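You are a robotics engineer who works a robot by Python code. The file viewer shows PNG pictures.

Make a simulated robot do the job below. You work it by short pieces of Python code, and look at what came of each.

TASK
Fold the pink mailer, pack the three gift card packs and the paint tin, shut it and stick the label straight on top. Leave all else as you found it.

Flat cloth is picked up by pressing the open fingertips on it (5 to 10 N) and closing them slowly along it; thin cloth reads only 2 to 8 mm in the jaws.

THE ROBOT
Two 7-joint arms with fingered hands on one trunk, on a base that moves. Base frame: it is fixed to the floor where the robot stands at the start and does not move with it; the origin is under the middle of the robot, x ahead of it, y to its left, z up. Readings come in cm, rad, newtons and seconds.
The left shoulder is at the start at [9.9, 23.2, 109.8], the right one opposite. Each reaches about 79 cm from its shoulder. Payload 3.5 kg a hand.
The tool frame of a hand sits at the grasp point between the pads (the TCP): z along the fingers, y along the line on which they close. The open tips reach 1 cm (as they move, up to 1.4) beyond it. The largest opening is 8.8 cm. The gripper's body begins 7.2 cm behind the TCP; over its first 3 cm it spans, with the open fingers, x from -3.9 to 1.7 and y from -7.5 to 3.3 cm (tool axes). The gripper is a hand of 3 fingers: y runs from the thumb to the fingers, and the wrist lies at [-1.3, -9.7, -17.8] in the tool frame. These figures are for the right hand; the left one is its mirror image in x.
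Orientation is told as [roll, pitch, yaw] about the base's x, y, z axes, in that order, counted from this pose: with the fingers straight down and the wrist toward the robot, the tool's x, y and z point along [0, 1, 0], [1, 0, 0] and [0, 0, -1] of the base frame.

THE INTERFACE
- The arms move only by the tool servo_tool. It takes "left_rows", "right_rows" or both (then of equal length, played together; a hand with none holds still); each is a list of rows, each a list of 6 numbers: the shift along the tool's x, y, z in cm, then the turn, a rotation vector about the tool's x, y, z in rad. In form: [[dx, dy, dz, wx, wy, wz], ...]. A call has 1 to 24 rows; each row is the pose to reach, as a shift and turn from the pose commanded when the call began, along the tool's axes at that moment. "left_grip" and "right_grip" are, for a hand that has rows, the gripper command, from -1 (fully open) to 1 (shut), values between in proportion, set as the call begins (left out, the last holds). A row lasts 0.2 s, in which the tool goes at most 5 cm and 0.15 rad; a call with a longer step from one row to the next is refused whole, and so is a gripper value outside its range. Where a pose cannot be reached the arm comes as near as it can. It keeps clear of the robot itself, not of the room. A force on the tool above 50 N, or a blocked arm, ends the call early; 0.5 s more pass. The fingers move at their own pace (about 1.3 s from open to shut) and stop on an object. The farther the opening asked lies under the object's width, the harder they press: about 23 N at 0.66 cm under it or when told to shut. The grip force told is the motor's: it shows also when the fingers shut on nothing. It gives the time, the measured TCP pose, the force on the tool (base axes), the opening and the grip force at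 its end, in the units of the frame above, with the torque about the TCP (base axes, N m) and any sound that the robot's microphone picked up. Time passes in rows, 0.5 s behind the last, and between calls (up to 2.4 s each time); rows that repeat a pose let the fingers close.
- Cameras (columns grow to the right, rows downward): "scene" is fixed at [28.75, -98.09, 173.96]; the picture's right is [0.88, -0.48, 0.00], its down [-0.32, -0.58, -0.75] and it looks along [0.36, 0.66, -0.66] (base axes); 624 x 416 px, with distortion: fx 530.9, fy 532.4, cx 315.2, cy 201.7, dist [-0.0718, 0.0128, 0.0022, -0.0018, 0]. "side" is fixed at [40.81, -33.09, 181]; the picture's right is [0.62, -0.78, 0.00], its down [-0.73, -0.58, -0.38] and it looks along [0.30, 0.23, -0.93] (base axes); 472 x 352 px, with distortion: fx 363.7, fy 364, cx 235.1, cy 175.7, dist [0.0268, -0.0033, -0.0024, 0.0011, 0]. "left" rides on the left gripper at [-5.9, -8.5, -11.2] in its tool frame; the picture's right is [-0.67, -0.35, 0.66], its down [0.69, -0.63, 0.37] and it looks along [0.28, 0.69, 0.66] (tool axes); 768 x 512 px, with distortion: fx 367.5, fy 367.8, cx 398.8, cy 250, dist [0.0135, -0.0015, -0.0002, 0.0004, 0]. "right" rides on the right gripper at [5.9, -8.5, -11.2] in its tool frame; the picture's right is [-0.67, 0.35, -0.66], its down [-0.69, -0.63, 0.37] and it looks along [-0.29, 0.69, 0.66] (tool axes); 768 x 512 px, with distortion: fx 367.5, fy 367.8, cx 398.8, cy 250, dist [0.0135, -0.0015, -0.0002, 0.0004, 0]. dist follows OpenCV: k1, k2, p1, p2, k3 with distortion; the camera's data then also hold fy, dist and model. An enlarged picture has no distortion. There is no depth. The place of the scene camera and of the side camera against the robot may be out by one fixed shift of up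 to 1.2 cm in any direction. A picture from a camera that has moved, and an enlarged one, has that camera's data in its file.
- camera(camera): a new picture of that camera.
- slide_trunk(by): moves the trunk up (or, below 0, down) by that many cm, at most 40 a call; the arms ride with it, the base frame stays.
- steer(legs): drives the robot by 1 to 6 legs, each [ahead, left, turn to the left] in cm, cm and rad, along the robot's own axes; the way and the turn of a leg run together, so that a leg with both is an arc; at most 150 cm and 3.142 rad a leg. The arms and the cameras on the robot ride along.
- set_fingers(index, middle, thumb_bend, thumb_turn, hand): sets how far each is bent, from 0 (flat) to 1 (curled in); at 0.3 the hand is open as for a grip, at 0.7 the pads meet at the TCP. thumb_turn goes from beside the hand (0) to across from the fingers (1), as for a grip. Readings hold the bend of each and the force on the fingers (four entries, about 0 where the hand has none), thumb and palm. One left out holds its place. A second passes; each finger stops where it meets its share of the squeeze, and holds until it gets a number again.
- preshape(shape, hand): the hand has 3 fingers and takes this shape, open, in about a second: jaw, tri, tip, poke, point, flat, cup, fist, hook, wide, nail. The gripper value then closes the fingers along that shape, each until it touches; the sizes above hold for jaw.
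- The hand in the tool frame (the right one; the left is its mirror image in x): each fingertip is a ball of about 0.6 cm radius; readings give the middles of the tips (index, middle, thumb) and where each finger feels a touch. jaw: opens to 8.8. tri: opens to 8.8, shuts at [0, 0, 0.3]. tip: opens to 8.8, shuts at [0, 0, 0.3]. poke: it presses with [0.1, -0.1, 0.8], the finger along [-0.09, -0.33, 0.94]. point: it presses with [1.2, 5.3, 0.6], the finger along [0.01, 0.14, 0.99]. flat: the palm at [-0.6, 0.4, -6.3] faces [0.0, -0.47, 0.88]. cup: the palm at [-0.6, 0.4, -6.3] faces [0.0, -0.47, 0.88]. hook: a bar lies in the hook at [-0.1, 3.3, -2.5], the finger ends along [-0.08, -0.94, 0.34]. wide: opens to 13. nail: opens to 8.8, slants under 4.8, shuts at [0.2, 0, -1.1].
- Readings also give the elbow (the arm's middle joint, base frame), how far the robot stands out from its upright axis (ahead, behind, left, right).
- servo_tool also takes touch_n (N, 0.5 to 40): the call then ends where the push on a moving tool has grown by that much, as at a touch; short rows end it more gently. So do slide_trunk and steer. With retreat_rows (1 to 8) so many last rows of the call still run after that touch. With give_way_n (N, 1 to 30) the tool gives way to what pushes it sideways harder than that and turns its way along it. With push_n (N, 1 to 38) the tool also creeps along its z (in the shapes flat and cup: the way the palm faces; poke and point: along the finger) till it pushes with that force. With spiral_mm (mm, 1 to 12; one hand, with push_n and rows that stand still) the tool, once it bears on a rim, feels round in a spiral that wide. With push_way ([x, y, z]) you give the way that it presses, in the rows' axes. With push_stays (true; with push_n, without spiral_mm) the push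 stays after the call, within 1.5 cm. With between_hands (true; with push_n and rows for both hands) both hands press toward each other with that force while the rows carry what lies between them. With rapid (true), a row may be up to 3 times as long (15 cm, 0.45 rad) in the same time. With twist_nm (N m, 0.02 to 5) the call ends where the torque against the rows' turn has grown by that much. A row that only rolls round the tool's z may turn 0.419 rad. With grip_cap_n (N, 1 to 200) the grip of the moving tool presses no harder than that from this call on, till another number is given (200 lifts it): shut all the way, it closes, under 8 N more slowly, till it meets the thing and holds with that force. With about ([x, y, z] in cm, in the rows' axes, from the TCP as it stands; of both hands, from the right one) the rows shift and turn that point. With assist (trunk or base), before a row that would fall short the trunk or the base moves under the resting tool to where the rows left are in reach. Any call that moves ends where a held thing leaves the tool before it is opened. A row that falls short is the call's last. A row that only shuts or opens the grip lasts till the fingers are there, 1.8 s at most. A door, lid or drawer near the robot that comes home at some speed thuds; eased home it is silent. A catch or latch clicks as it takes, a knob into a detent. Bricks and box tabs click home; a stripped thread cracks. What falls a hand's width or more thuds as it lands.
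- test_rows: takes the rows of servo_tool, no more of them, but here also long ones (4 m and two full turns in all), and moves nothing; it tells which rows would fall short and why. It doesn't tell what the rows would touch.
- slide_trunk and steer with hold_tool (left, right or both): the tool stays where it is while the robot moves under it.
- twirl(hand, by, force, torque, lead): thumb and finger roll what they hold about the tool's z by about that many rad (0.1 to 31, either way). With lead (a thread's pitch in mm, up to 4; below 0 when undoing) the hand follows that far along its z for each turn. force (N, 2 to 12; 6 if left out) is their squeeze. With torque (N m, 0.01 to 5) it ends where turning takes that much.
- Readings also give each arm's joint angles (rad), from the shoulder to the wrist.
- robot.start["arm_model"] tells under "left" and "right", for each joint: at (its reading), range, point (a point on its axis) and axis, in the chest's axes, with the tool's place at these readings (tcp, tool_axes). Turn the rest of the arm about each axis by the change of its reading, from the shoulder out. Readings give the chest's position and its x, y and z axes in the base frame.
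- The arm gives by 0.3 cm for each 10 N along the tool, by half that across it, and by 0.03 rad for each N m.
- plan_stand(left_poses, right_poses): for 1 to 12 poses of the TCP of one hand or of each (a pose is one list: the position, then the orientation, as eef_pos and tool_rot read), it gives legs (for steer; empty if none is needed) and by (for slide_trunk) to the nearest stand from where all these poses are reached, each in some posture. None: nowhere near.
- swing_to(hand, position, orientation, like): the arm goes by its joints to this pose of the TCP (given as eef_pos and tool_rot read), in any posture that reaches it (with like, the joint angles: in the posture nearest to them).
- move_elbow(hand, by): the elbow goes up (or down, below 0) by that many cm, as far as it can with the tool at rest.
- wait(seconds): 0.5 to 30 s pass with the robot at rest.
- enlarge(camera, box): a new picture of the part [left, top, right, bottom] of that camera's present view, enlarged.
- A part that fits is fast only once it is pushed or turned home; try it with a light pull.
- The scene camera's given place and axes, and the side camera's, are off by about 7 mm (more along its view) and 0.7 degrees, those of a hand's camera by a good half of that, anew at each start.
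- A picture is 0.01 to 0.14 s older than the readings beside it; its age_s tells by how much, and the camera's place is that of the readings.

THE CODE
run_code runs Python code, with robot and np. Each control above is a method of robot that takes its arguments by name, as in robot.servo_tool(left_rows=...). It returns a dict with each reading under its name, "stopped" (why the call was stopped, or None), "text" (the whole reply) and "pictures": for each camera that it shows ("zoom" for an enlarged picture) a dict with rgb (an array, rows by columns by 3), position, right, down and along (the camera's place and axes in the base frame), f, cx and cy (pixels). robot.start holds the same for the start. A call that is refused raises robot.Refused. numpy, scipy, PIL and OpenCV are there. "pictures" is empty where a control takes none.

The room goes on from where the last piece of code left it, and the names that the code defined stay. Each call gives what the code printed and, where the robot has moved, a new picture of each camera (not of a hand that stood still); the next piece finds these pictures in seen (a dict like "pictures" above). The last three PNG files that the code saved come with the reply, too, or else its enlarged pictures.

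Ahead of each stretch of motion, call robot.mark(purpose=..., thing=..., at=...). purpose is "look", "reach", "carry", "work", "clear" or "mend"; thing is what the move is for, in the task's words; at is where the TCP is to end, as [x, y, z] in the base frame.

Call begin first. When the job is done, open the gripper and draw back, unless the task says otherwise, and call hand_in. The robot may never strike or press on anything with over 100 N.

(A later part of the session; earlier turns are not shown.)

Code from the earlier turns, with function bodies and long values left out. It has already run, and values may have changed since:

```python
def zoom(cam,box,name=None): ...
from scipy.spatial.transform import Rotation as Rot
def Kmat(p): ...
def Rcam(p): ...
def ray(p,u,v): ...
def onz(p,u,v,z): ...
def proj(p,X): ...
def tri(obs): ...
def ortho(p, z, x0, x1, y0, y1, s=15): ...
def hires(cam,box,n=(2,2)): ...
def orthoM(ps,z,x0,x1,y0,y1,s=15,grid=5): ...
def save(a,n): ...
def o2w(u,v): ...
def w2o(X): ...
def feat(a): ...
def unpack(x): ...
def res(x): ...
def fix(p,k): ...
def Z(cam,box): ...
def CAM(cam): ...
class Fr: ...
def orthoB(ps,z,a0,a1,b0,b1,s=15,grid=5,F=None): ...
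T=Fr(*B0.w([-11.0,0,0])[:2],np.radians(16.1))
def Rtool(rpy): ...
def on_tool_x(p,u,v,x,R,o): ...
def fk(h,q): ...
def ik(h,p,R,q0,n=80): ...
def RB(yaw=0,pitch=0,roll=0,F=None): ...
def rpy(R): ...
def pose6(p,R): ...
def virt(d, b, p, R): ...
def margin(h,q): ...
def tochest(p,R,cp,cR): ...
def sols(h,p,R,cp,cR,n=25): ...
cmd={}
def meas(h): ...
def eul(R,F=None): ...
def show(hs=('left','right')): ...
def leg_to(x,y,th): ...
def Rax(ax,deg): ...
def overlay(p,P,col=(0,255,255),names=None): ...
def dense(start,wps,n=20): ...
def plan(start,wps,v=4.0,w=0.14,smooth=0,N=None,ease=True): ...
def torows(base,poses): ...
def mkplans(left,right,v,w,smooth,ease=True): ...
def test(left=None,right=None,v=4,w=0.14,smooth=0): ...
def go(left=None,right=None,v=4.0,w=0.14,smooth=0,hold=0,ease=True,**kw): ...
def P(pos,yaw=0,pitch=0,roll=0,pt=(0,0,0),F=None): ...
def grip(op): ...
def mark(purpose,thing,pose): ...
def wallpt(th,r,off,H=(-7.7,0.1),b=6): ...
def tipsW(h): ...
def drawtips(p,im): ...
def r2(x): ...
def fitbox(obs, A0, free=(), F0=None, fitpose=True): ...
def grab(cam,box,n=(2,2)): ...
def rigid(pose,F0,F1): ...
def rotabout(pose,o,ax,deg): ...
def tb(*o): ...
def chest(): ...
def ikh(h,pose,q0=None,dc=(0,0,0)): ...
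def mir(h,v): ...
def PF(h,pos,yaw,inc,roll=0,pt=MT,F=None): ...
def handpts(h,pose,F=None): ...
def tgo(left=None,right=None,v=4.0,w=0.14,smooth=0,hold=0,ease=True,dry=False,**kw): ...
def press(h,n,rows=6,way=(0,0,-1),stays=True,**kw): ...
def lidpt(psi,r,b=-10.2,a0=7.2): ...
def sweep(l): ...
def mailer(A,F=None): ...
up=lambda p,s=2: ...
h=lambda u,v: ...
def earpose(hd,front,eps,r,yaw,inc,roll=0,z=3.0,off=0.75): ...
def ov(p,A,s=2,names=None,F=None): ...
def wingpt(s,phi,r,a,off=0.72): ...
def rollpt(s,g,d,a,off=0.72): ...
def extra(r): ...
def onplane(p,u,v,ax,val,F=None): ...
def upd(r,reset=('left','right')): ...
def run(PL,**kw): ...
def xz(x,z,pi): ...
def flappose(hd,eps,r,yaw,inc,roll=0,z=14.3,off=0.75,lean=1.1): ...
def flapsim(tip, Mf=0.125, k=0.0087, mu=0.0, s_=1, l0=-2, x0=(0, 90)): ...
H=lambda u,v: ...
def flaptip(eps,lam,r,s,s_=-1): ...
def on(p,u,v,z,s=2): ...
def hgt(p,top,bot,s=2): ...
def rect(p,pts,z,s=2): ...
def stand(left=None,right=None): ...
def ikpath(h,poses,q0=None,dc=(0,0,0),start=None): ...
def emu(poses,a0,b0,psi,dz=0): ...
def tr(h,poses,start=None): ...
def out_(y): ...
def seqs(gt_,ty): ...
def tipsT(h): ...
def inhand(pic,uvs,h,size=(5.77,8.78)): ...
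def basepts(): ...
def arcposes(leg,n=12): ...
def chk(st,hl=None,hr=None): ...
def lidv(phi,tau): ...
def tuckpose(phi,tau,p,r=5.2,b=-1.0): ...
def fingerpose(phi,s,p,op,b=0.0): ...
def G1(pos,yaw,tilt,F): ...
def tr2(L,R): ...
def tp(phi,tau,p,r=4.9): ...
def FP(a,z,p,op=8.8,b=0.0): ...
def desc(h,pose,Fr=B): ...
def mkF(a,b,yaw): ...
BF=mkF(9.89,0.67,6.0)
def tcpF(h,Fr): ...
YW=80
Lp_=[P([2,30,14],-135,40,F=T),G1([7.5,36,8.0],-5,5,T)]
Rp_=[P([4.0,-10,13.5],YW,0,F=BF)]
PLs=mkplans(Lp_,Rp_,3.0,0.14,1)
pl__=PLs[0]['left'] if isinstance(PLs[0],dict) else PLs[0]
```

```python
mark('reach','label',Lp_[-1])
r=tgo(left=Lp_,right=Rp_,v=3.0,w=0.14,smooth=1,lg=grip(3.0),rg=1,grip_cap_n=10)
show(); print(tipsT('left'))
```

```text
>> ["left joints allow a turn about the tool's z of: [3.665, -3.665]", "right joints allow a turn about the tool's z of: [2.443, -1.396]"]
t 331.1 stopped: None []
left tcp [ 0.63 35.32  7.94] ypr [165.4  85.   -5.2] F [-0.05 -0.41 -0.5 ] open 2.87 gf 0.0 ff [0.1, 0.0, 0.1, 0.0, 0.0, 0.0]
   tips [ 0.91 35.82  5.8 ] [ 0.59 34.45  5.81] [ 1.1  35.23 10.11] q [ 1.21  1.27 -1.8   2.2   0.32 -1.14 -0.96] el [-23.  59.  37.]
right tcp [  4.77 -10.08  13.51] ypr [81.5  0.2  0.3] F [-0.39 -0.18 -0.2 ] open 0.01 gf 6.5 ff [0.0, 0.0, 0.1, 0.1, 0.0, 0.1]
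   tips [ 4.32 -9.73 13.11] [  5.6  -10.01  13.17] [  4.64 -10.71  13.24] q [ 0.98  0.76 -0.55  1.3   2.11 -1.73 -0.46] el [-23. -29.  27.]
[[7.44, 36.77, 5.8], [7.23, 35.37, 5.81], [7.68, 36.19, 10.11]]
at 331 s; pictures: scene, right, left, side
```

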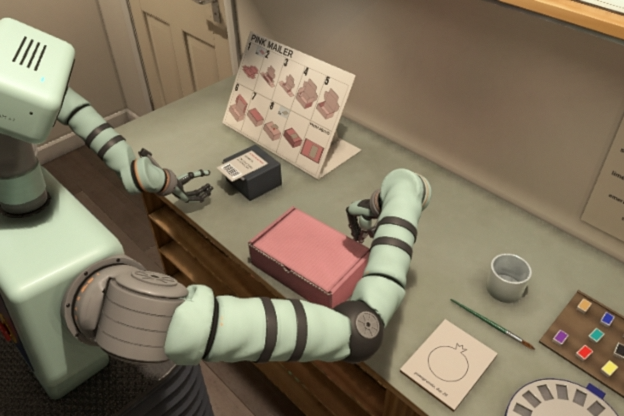

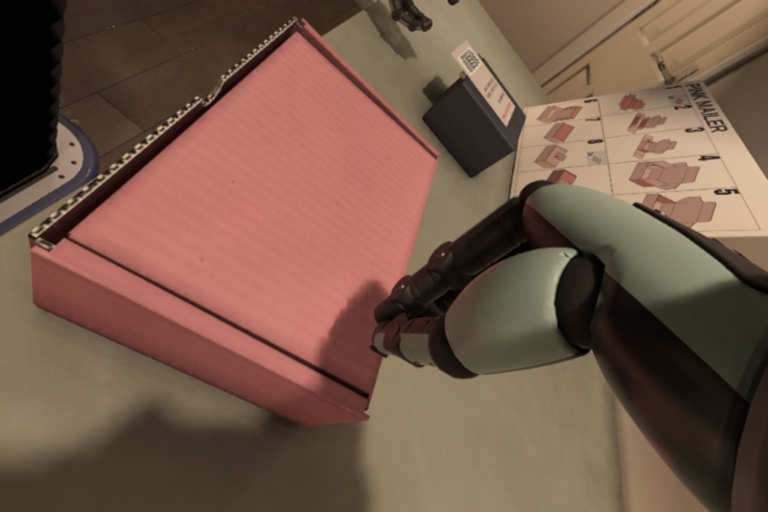

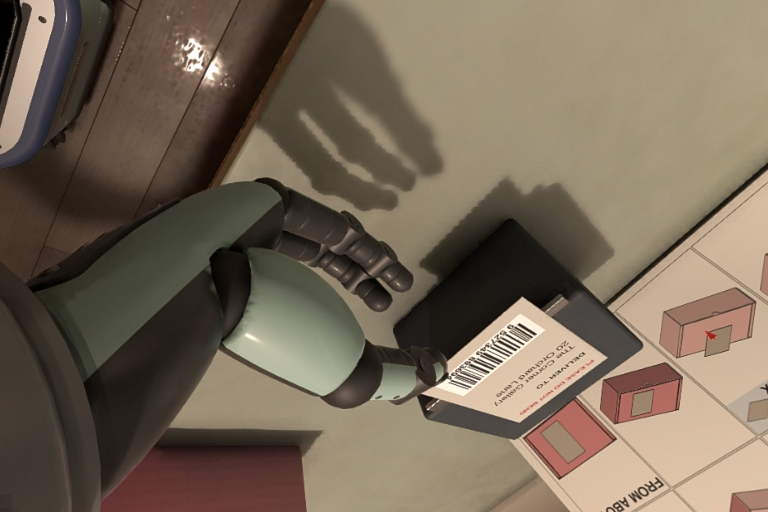

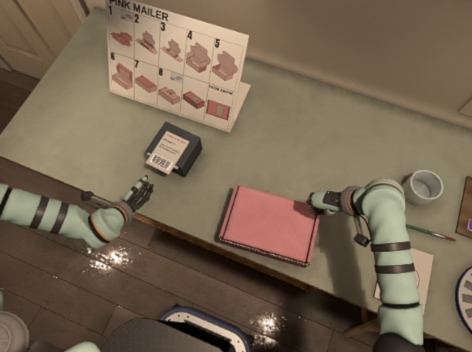

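```python
zl=Z('left',[385,255,655,455]); zs=Z('side',[135,115,215,185]); zc=Z('scene',[200,135,300,210]); zr=Z('right',[410,20,540,130])
save(up(zl,2),'zl.png')
save(up(zs,2),'zs.png')
a_=up(zc,2); b_=up(zr,2); print(a_.shape,b_.shape)
save(a_,'zc.png')
```

```text
(828, 1248, 3) (1024, 1536, 3)
at 331 s; pictures: zl.png, zs.png, zc.png
```

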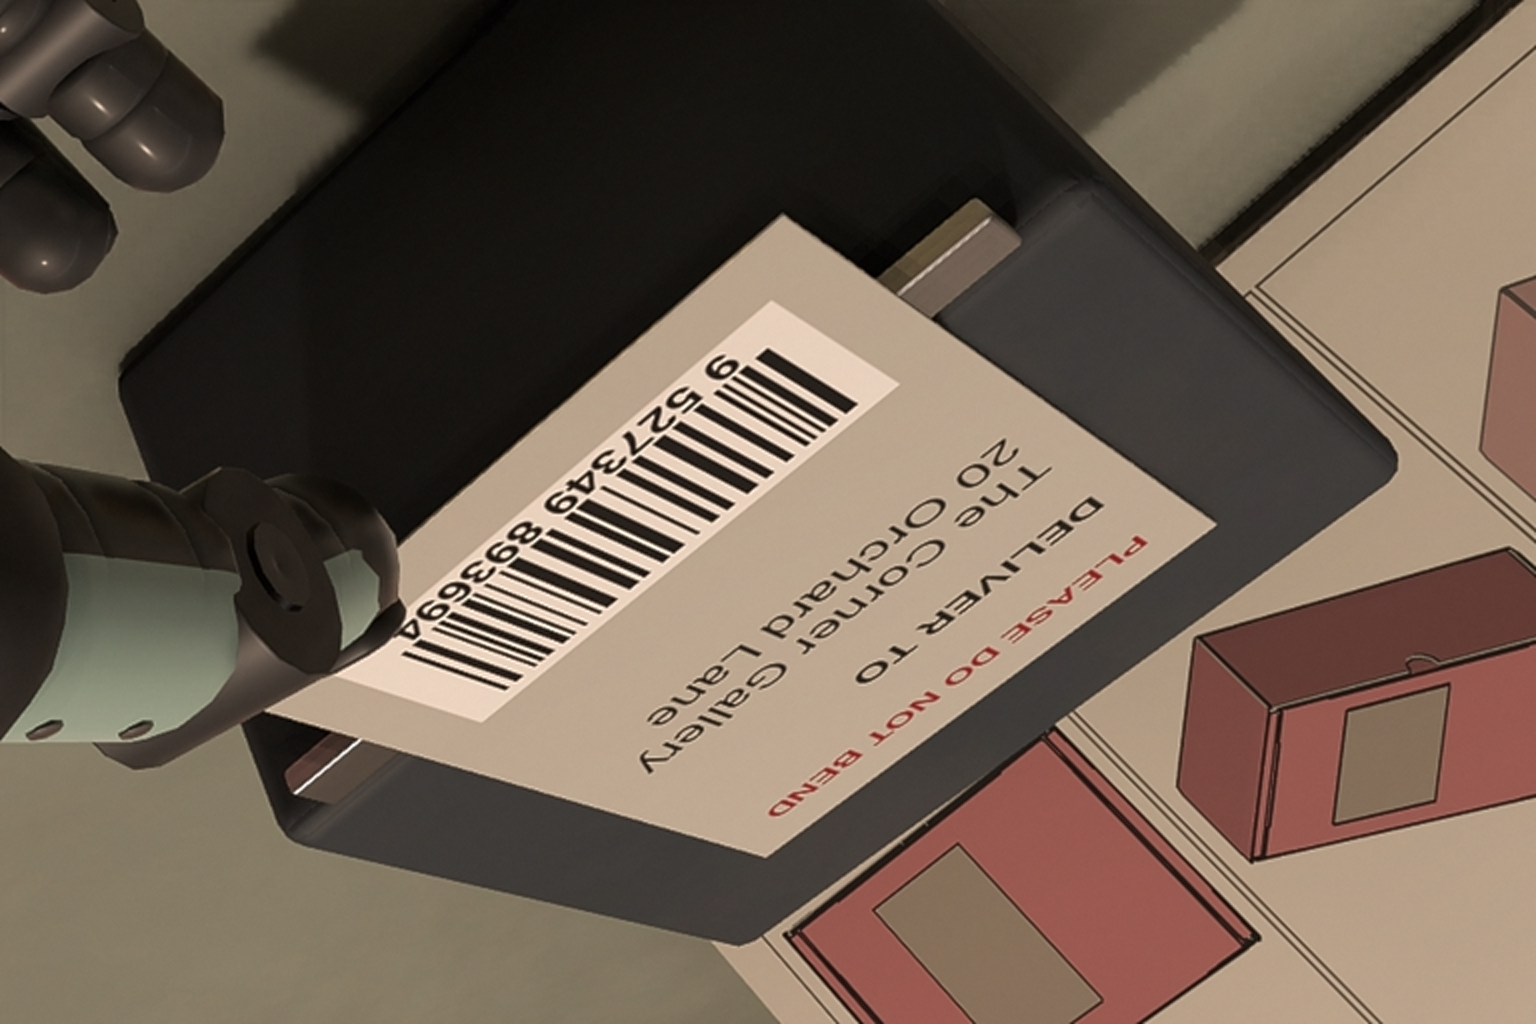

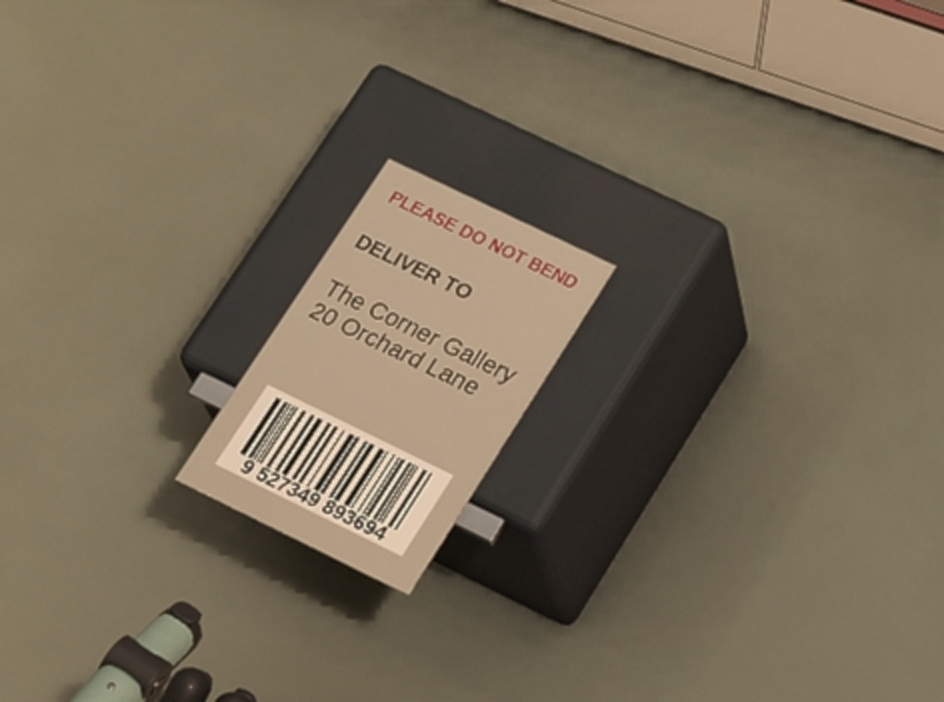

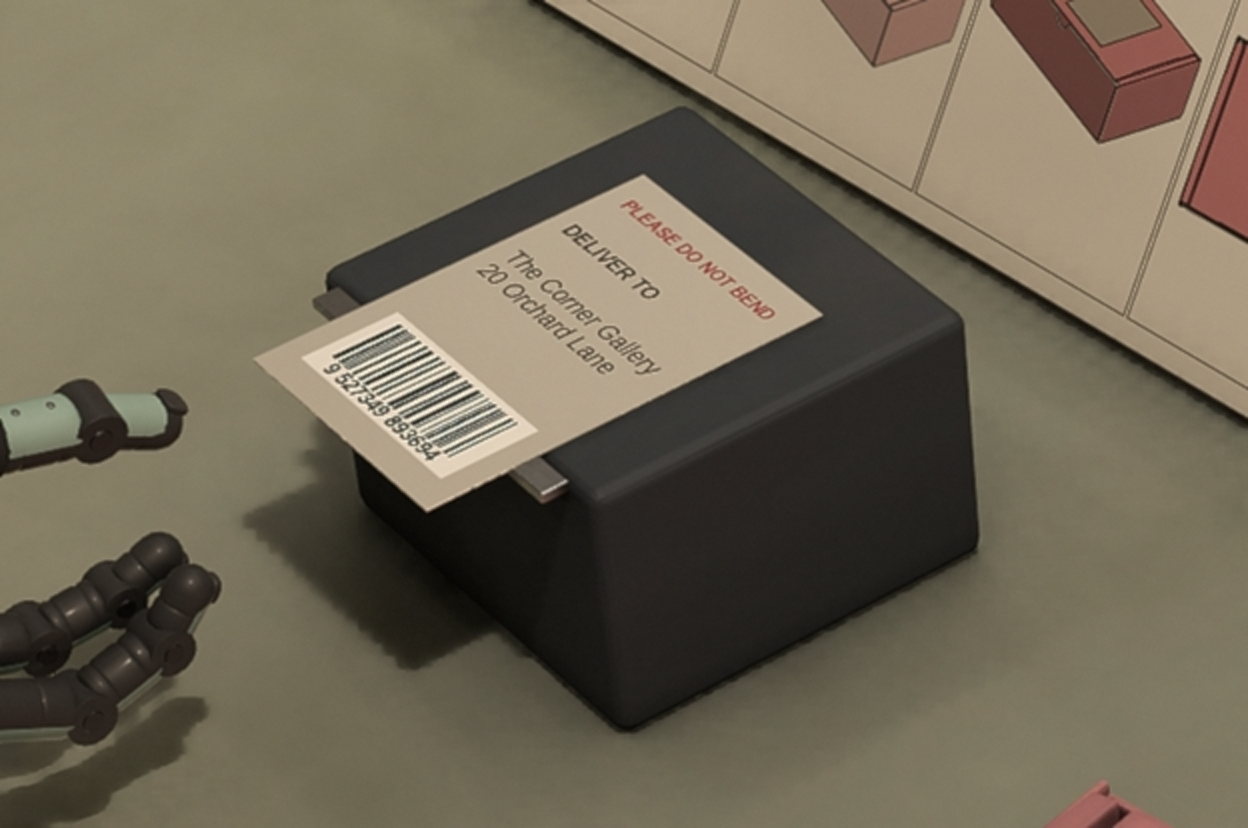

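```python
def rayz(p,u,v):
    d=np.array(p['along'])+np.array(p['right'])*(u-p['cx'])/p['f']+np.array(p['down'])*(v-p['cy'])/p['f']
    return np.array(p['position'],float),d/np.linalg.norm(d)
def tri2(*obs,Fr=T):
    A_=np.zeros((3,3));b_=np.zeros(3);rs_=[]
    for p,u,v in obs:
        o,d=rayz(p,(u+0.5)/2-0.5,(v+0.5)/2-0.5); M=np.eye(3)-np.outer(d,d); A_+=M; b_+=M@o; rs_.append((o,M))
    X=np.linalg.solve(A_,b_)
    return Fr.l(X), [round(float(np.linalg.norm(M@(X-o))),2) for o,M in rs_]
print('FL',tri2((zl,783,213),(zs,176,480),(zc,253,359)))
print('FR',tri2((zs,411,595),(zc,428,513)))
print('BL',tri2((zl,1217,523),(zs,388,158),(zc,643,175)))
print('BR',tri2((zl,765,857),(zs,616,266),(zc,823,315)))
print('plateL',tri2((zl,991,212),(zs,190,392),(zc,313,300)))
print('plateR',tri2((zl,293,795),(zs,494,541),(zc,544,495)))
print('bcFL',tri2((zl,772,300),(zs,217,464),(zc,302,357)))
print('bcBL',tri2((zl,900,384),(zs,268,384),(zc,397,312)))
print('bcBR',tri2((zl,483,722),(zs,453,474),(zc,538,432)))
for nm,(u,v) in dict(FL=(783,213),BL=(1217,523),BR=(765,857),plL=(991,212),plR=(293,795)).items(): print(nm,on(zl,u,v,7.5))
print(tipsT('left'))
print('thumb tip',tri2((zs,183,622),(zc,163,418),(zl,335,545)))
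print('index tip',tri2((zc,159,555),(zl,160,125)))
print('middle tip',tri2((zc,191,590),(zl,48,230)))
```

```text
FL (array([12.51, 39.19,  7.49]), [0.03, 0.01, 0.02])
FR (array([11.89, 31.61,  7.42]), [0.01, 0.01])
BL (array([23.9 , 38.21,  7.53]), [0.04, 0.05, 0.02])
BR (array([23.22, 30.59,  7.55]), [0.05, 0.05, 0.01])
plateL (array([15.09, 40.17,  7.36]), [0.02, 0.04, 0.03])
plateR (array([14.2 , 30.16,  7.43]), [0.04, 0.04, 0.01])
bcFL (array([13.36, 38.36,  7.53]), [0.03, 0.01, 0.02])
bcBL (array([16.09, 38.13,  7.54]), [0.04, 0.04, 0.02])
bcBR (array([15.55, 32.04,  7.54]), [0.04, 0.07, 0.03])
FL [12.44 39.19  7.5 ]
BL [23.94 38.16  7.5 ]
BR [23.28 30.51  7.5 ]
plL [14.82 40.2   7.5 ]
plR [14.03 30.24  7.5 ]
[[7.44, 36.77, 5.8], [7.23, 35.37, 5.81], [7.68, 36.19, 10.11]]
thumb tip (array([ 8.06, 36.09,  9.92]), [0.07, 0.05, 0.06])
index tip (array([ 7.49, 36.58,  5.85]), [0.03, 0.03])
middle tip (array([ 7.32, 35.09,  5.77]), [0.0, 0.0])
at 331 s; pictures: none, as the robot has not moved
```

```python
gp=G1([13.14,35.5,7.55],-5.1,0,T)
mark('reach','label',gp)
r=tgo(left=[G1([10.5,35.73,7.6],-5.1,1,T),gp],v=1.6,w=0.05,smooth=1,hold=1,touch_n=6)
show(['left']); print(tipsT('left'), T.l(meas('left')[0]))
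```

```text
>> ["left joints allow a turn about the tool's z of: [3.665, -4.014]"]
t 334.0 stopped: None []
left tcp [ 6.11 33.95  7.64] ypr [-83.5  89.9 106.1] F [-0.11  1.43 -0.5 ] open 2.87 gf 0.1 ff [0.0, 0.0, 0.1, 0.0, 0.0, 0.0]
   tips [ 6.57 34.4   5.52] [ 6.25 33.02  5.53] [ 6.4  33.91  9.84] q [ 1.23  1.17 -1.78  2.01  0.24 -1.05 -0.93] el [-20.  57.  35.]
[[13.2, 35.79, 5.52], [12.99, 34.39, 5.53], [13.07, 35.28, 9.84]] [12.78 35.31  7.64]
at 334 s; pictures: scene, left, side
```

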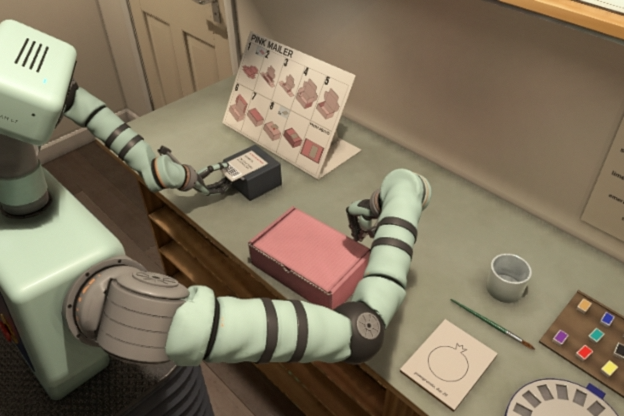

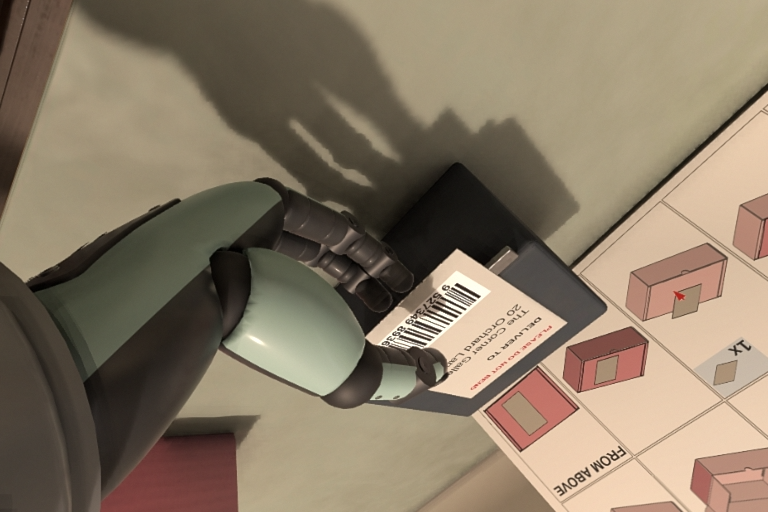

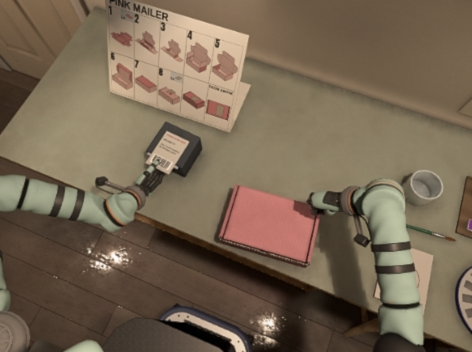

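```python
cmd['left']=meas('left')
gp=G1([13.1,35.42,7.56],-5.1,0,T)
mark('reach','label',gp)
r=run({'left':[gp]*6},lg=1,grip_cap_n=12)
show(['left']); print(tipsT('left'), T.l(meas('left')[0]))
zl=Z('left',[340,220,620,430]); zc=Z('scene',[190,135,290,210])
save(up(zl,2),'zl.png'); save(up(zc,2),'zc.png')
```

```text
>> ["left joints allow a turn about the tool's z of: [3.665, -4.014]"]
t 335.7 stopped: None []
left tcp [ 6.33 34.1   7.53] ypr [-87.5  90.  102.2] F [-0.6   0.12 -0.2 ] open 0.03 gf 12.3 ff [7.0, 2.4, 0.0, 0.1, 9.6, 0.0]
   tips [ 6.75 34.61  7.33] [ 6.43 33.03  7.18] [ 6.56 34.02  8.02] q [ 1.23  1.17 -1.78  2.01  0.24 -1.05 -0.93] el [-20.  57.  35.]
[[13.36, 36.01, 7.33], [13.17, 34.41, 7.18], [13.22, 35.4, 8.02]] [12.98 35.47  7.53]
at 336 s; pictures: scene, left, side, zl.png, zc.png
```

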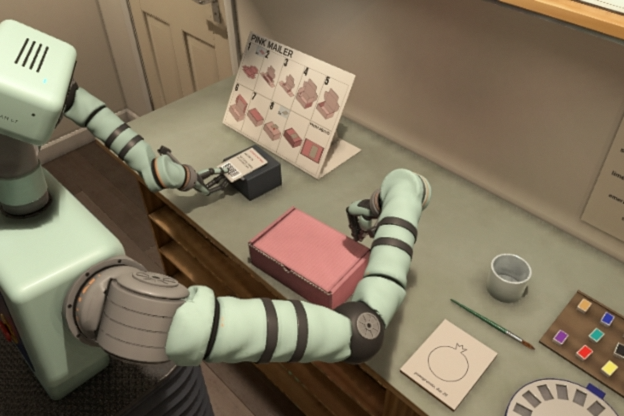

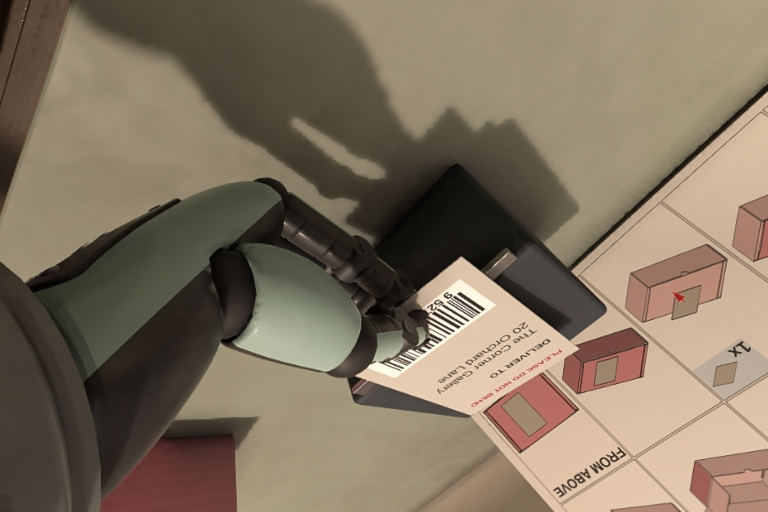

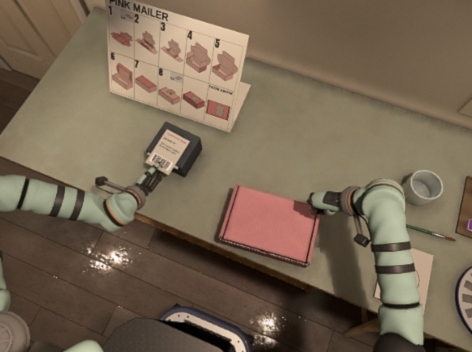

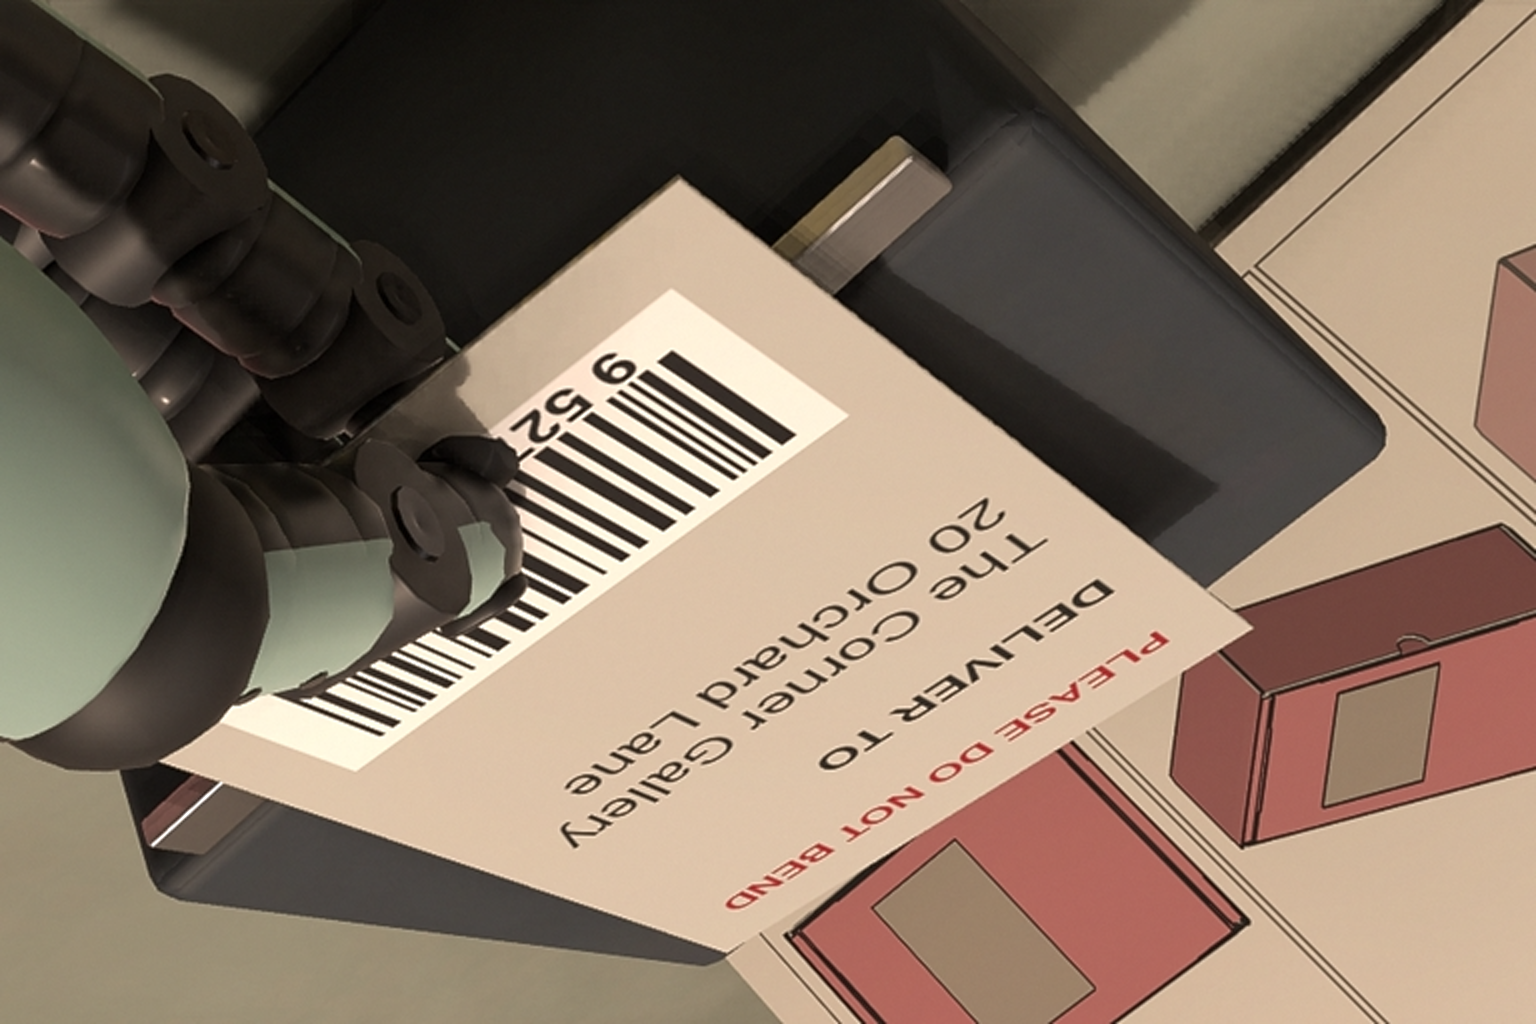

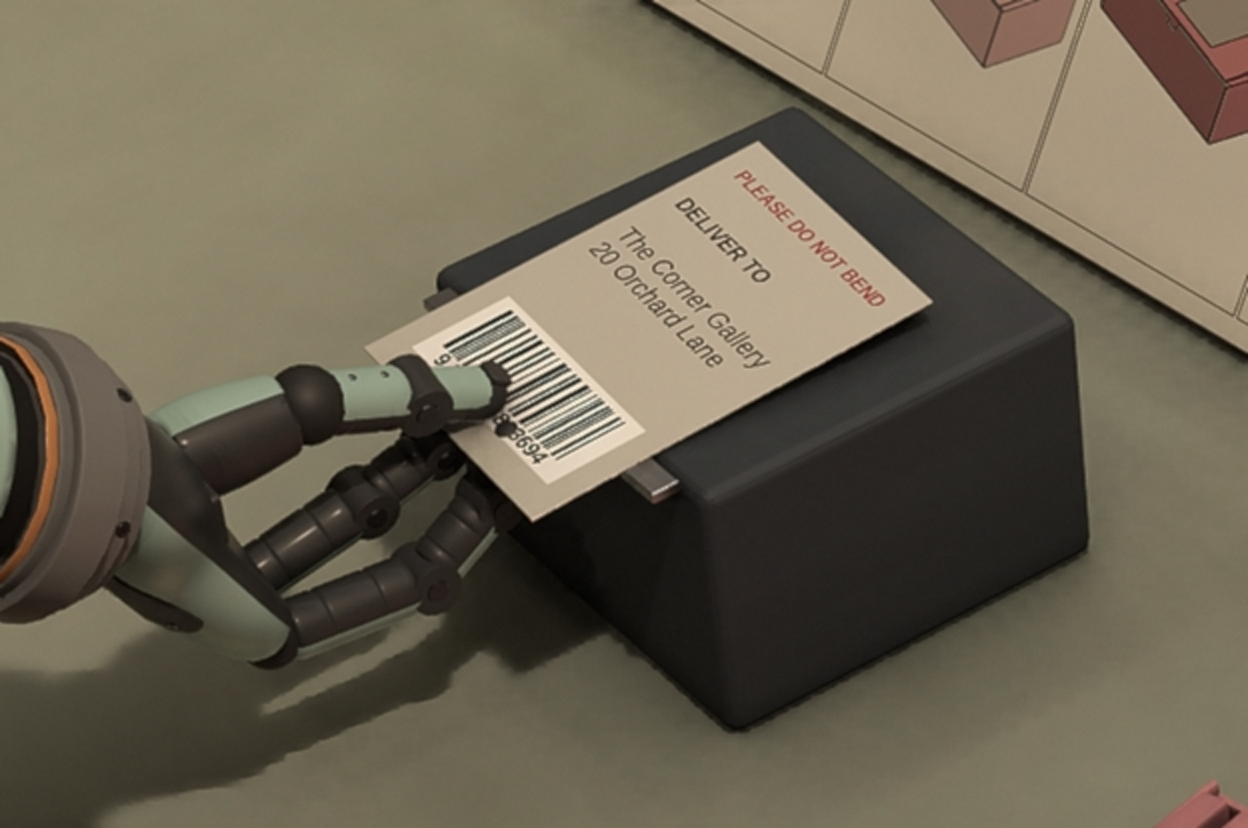

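```python
FLp=tri2((zl,679,176),(zc,365,347)); BLp=tri2((zl,1253,629),(zc,760,141)); BRp=tri2((zl,729,955),(zc,934,301))
print(FLp,BLp,BRp)
print(tri2((zl,849,414),(zc,507,296)),tri2((zl,355,771),(zc,644,431)))
def lab_in_hand(FL,BL,BR,Fr=T):
    p_,R_=meas('left')
    W=[Fr.w(np.array(x)) for x in (FL,BL,BR)]
    Lc=[R_.T@(w-p_) for w in W]
    ex=Lc[1]-Lc[0]; ex/=np.linalg.norm(ex); ey=Lc[1]-Lc[2]; ey-=ex*(ex@ey); ey/=np.linalg.norm(ey)
    return (Lc[0]+Lc[2])/2, np.column_stack([ex,ey,np.cross(ex,ey)])
c_,Rl_=lab_in_hand(FLp[0],BLp[0],BRp[0]); print(c_,Rl_)
ex=BLp[0]-FLp[0]; ey=BLp[0]-BRp[0]
print('pitch up',np.degrees(np.arcsin(ex[2]/np.linalg.norm(ex))),'roll(left up)',np.degrees(np.arcsin(ey[2]/np.linalg.norm(ey))),'yaw',np.degrees(np.arctan2(ex[1],ex[0])))
zr=Z('right',[10,0,460,300]); save(up(zr,2),'zr.png')
zc2=Z('scene',[240,200,390,310]); save(up(zc2,2),'zc2.png')
zs2=Z('side',[205,170,335,275]); save(up(zs2,2),'zs2.png')
```

```text
(array([12.56, 39.15,  7.85]), [0.04, 0.04]) (array([23.85, 37.7 ,  8.95]), [0.07, 0.07]) (array([22.99, 30.17,  8.4 ]), [0.05, 0.05])
(array([16.02, 37.96,  8.18]), [0.01, 0.01]) (array([15.33, 31.92,  7.72]), [0.01, 0.01])
[ 0.37 -0.6   4.84] [[ 0.04 -1.    0.07]
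 [-0.1  -0.07 -0.99]
 [ 0.99  0.03 -0.1 ]]
pitch up 5.512195262731432 roll(left up) 4.160844731251627 yaw -7.289103759364387
at 336 s; pictures: zr.png, zc2.png, zs2.png
```

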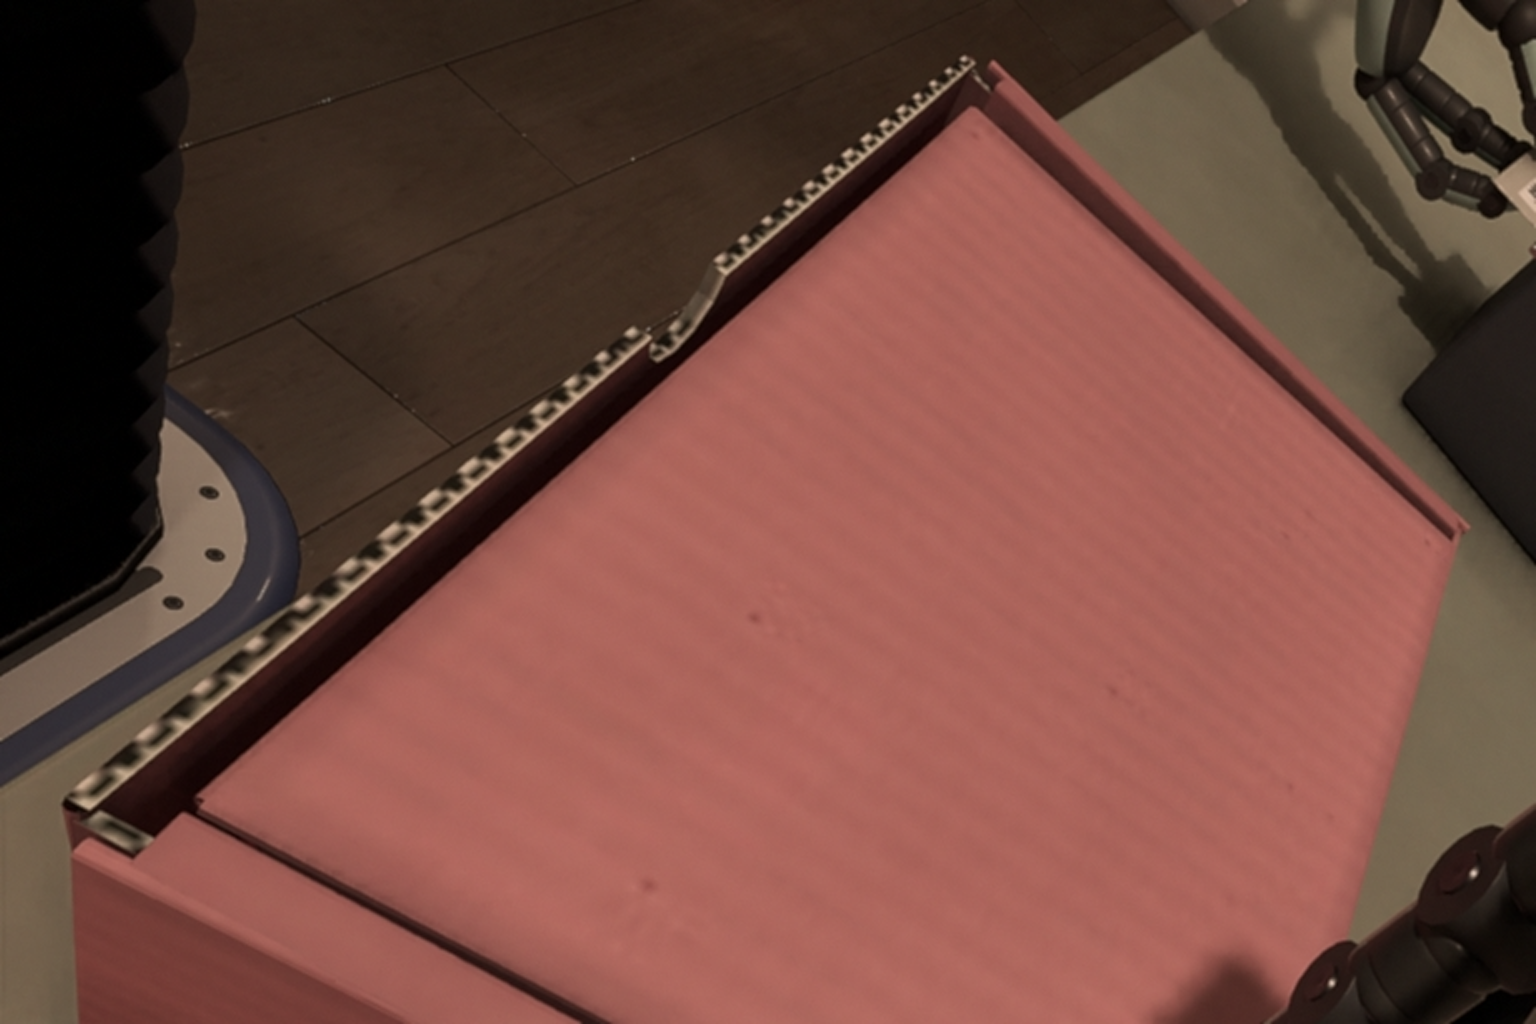

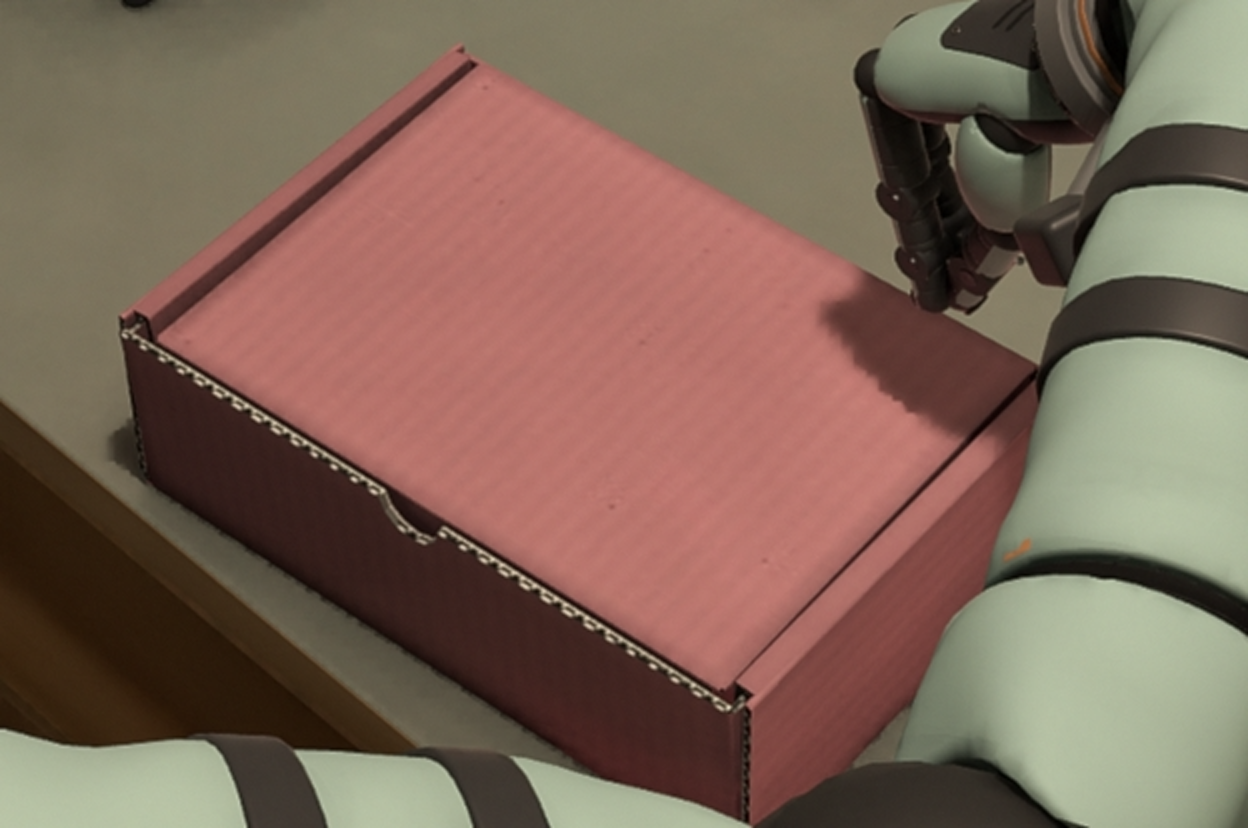

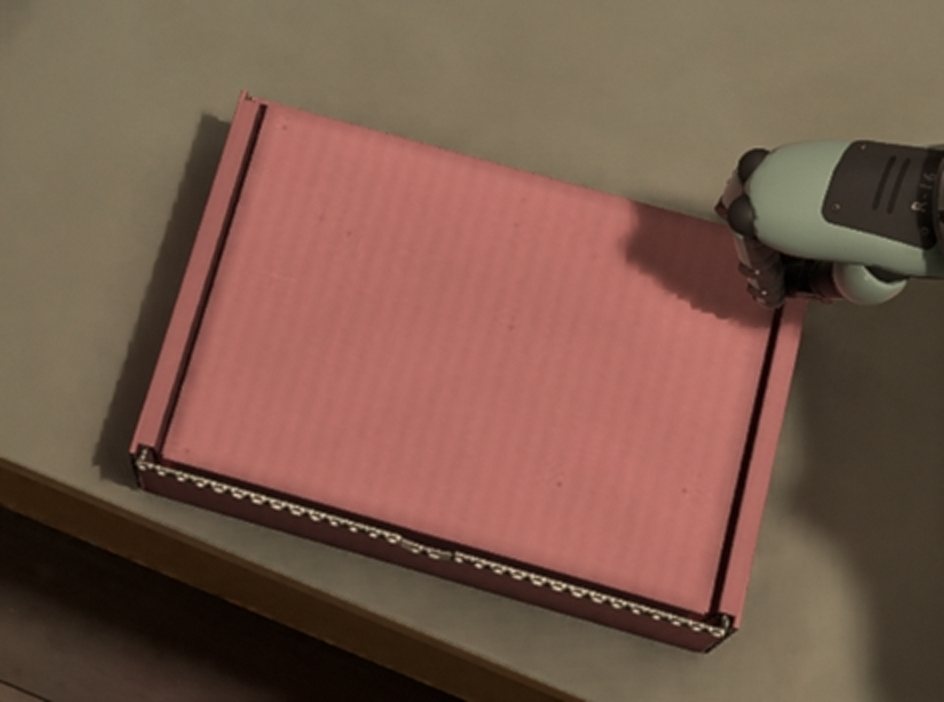

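```python
print('lid FL',tri2((zr,972,106),(zc2,160,341),(zs2,164,461),Fr=BF))
print('lid FR',tri2((zr,198,799),(zc2,722,690),(zs2,707,614),Fr=BF))
print('lid BL',tri2((zr,1452,541),(zc2,478,63),(zs2,267,105),Fr=BF))
print('wall FL',tri2((zr,968,61),(zc2,128,332),(zs2,142,464),Fr=BF))
print('wall FR',tri2((zr,76,803),(zc2,737,709),(zs2,724,634),Fr=BF))
print('notch L',tri2((zr,720,263),(zc2,382,490),(zs2,402,540),Fr=BF))
print('notch R',tri2((zr,640,335),(zc2,445,531),(zs2,456,556),Fr=BF))
print('rim FL',tri2((zr,992,61),(zc2,121,317),(zs2,131,451),Fr=BF))
print('rim BL',tri2((zr,1468,526),(zc2,460,45),(zs2,243,91),Fr=BF))
print('rim FR',tri2((zr,74,850),(zc2,750,706),(zs2,739,627),Fr=BF))
print('spot',tri2((zr,755,618),(zc2,611,506),(zs2,559,484),Fr=BF))
print('spot2',tri2((zr,648,884),(zc2,765,561),(zs2,685,491),Fr=BF))
print('spot3',tri2((zr,1113,691),(zc2,641,342),(zs2,511,327),Fr=BF))
```

```text
lid FL (array([-7.44, 10.74,  7.01]), [0.27, 0.07, 0.22])
lid FR (array([ -7.34, -10.74,   6.89]), [0.14, 0.02, 0.14])
lid BL (array([ 7.6 , 10.91,  7.49]), [0.19, 0.08, 0.11])
wall FL (array([-7.97, 11.48,  7.35]), [0.17, 0.07, 0.11])
wall FR (array([ -7.92, -11.54,   7.25]), [0.12, 0.12, 0.14])
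notch L (array([-8.  ,  1.13,  7.48]), [0.18, 0.07, 0.14])
notch R (array([-7.95, -1.09,  7.22]), [0.13, 0.05, 0.11])
rim FL (array([-7.65, 12.05,  7.43]), [0.18, 0.1, 0.09])
rim BL (array([ 7.94, 12.  ,  7.47]), [0.22, 0.11, 0.13])
rim FR (array([ -7.6 , -11.95,   7.37]), [0.09, 0.04, 0.1])
spot (array([-4.12, -4.19,  7.06]), [0.14, 0.04, 0.12])
spot2 (array([-3.04, -8.93,  7.1 ]), [0.13, 0.03, 0.11])
spot3 (array([ 1.36, -0.91,  7.29]), [0.16, 0.08, 0.1])
at 336 s; pictures: none, as the robot has not moved
```

```python
p_,R_=meas('left')
J={}
for nm,o in dict(DIP=((zr,1494,204),(zc,508,514)),PIP=((zr,1432,186),(zc,438,590)),MCP=((zr,1371,83),(zc,278,638))).items():
    X,e=tri2(*o); J[nm]=R_.T@(T.w(X)-p_); print(nm,X,e,J[nm])
def labpose(tau,far_a=5.83,b=-2.0,dz=0.0,yaw=0.0,roll=0.0):
    t=np.radians(tau)
    Rl=BF.R@Rot.from_euler('z',yaw,degrees=True).as_matrix()@Rot.from_euler('y',tau,degrees=True).as_matrix()@Rot.from_euler('x',roll,degrees=True).as_matrix()
    far=BF.w(np.array([far_a,b,7.2+0.034*far_a+0.05+dz]))
    cen=far-Rl[:,0]*5.73
    Rt=Rl@Rl_.T
    return (cen-Rt@c_,Rt)
for tau in (8,10,12,14,16):
    pz=labpose(tau)
    pts_=[np.array([0.9,0.3,0.3]),J['DIP'],J['PIP'],J['MCP']]
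    W_=[BF.l(pz[0]+pz[1]@x) for x in pts_]
    # distance from finger axis to rim line / lid
    best=9;bl=9
    for i in range(3):
        for s in np.linspace(0,1,21):
            x=W_[i]*(1-s)+W_[i+1]*s
            for ra in (-8.15,-7.85):
                d=np.hypot(x[0]-ra,x[2]-7.45)*(1 if (x[2]>7.45 or x[0]<-8.15) else -1); best=min(best,d)
            if x[0]>-7.4: bl=min(bl,x[2]-(7.2+0.034*x[0]))
    print(tau,BF.l(pz[0]),[np.round(w,1) for w in W_],round(best,2),round(bl,2))
```

```text
DIP [12.68 33.91  5.95] [0.28, 0.28] [ 1.57  1.58 -0.16]
PIP [10.68 34.41  4.43] [0.22, 0.22] [ 1.25  3.11 -2.2 ]
MCP [ 6.6  35.2   4.87] [0.15, 0.15] [ 0.84  2.66 -6.33]
8 [-4.71 -1.82  8.78] [array([-4.4, -2.7,  8.5]), array([-5.2, -3.5,  7.4]), array([-7.5, -3.4,  6.4]), array([-11.4,  -3. ,   7.8])] -3.03 -0.53
10 [-4.65 -1.82  9.15] [array([-4.4, -2.7,  8.8]), array([-5.2, -3.5,  7.8]), array([-7.5, -3.4,  6.8]), array([-11.4,  -3. ,   8.4])] -2.16 -0.02
12 [-4.59 -1.82  9.52] [array([-4.3, -2.7,  9.2]), array([-5.1, -3.5,  8.2]), array([-7.5, -3.4,  7.3]), array([-11.4,  -3. ,   9. ])] -0.96 0.44
14 [-4.51 -1.82  9.88] [array([-4.3, -2.7,  9.5]), array([-5.1, -3.5,  8.5]), array([-7.5, -3.4,  7.8]), array([-11.3,  -3. ,   9.6])] 0.43 0.9
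16 [-4.42 -1.82 10.24] [array([-4.2, -2.7,  9.9]), array([-5.1, -3.5,  8.9]), array([-7.5, -3.4,  8.2]), array([-11.2,  -3. ,  10.2])] 0.85 1.35
at 336 s; pictures: none, as the robot has not moved
```

```python
Lp_=[G1([12.3,35.4,9.6],-5.1,0,T),G1([8,27,13],-2,4,T),labpose(14,b=4,dz=4),labpose(18.5,dz=0.8)]
ok_=tgo(left=Lp_,v=3.0,w=0.1,smooth=1,dry=True)
if ok_:
    mark('carry','label',Lp_[-1])
    r=tgo(left=Lp_,v=3.0,w=0.1,smooth=1)
    show(); print(BF.l(meas('left')[0]), BF.l(Lp_[-1][0]))
```

```text
15 rows; every row is in reach
>> ["left joints allow a turn about the tool's z of: [0.873, -2.793]"]
t 339.2 stopped: None []
left tcp [-3.72 -2.14 11.53] ypr [-168.3   65.5    7.7] F [ 0.36 -0.46 -0.8 ] open 0.03 gf 12.3 ff [7.6, 3.0, 0.0, 0.0, 10.5, 0.1]
   tips [-3.6  -1.61 11.14] [-3.59 -2.99 11.05] [-3.3  -2.13 11.88] q [ 1.55  0.08 -1.45  1.47  1.47 -1.83 -0.65] el [-13.  25.  33.]
right tcp [  4.68 -10.08  13.47] ypr [81.4  0.1  0.3] F [0.7  0.16 0.9 ] open 0.01 gf 9.8 ff [0.0, 0.0, 0.0, 0.1, 0.0, 0.1]
   tips [ 4.14 -9.81 13.17] [  5.7  -10.14  13.29] [  4.68 -10.44  13.37] q [ 0.98  0.77 -0.55  1.32  2.11 -1.73 -0.44] el [-23. -29.  27.]
[-4.32 -1.67 11.53] [-4.29 -1.82 11.48]
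at 339 s; pictures: scene, left, side
```

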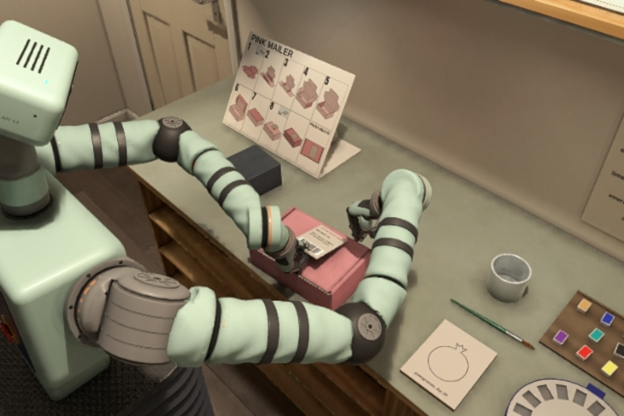

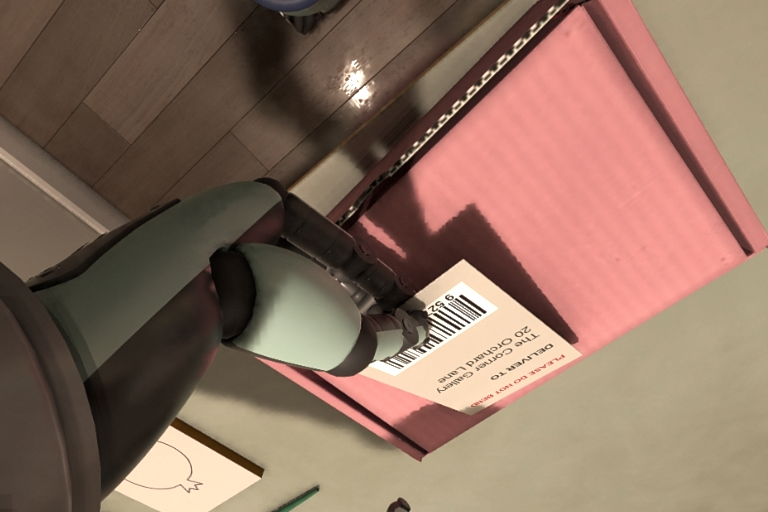

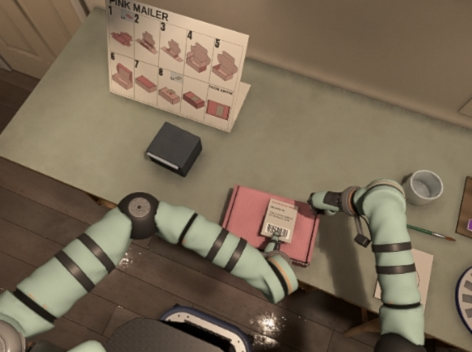

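```python
zs=Z('side',[210,175,330,265]); zc=Z('scene',[265,205,380,285]); zr=Z('right',[20,0,460,420])
save(up(zs,2),'zs.png'); save(up(zc,2),'zc.png'); save(up(zr,2),'zr.png')
```

```text
at 339 s; pictures: zs.png, zc.png, zr.png
```

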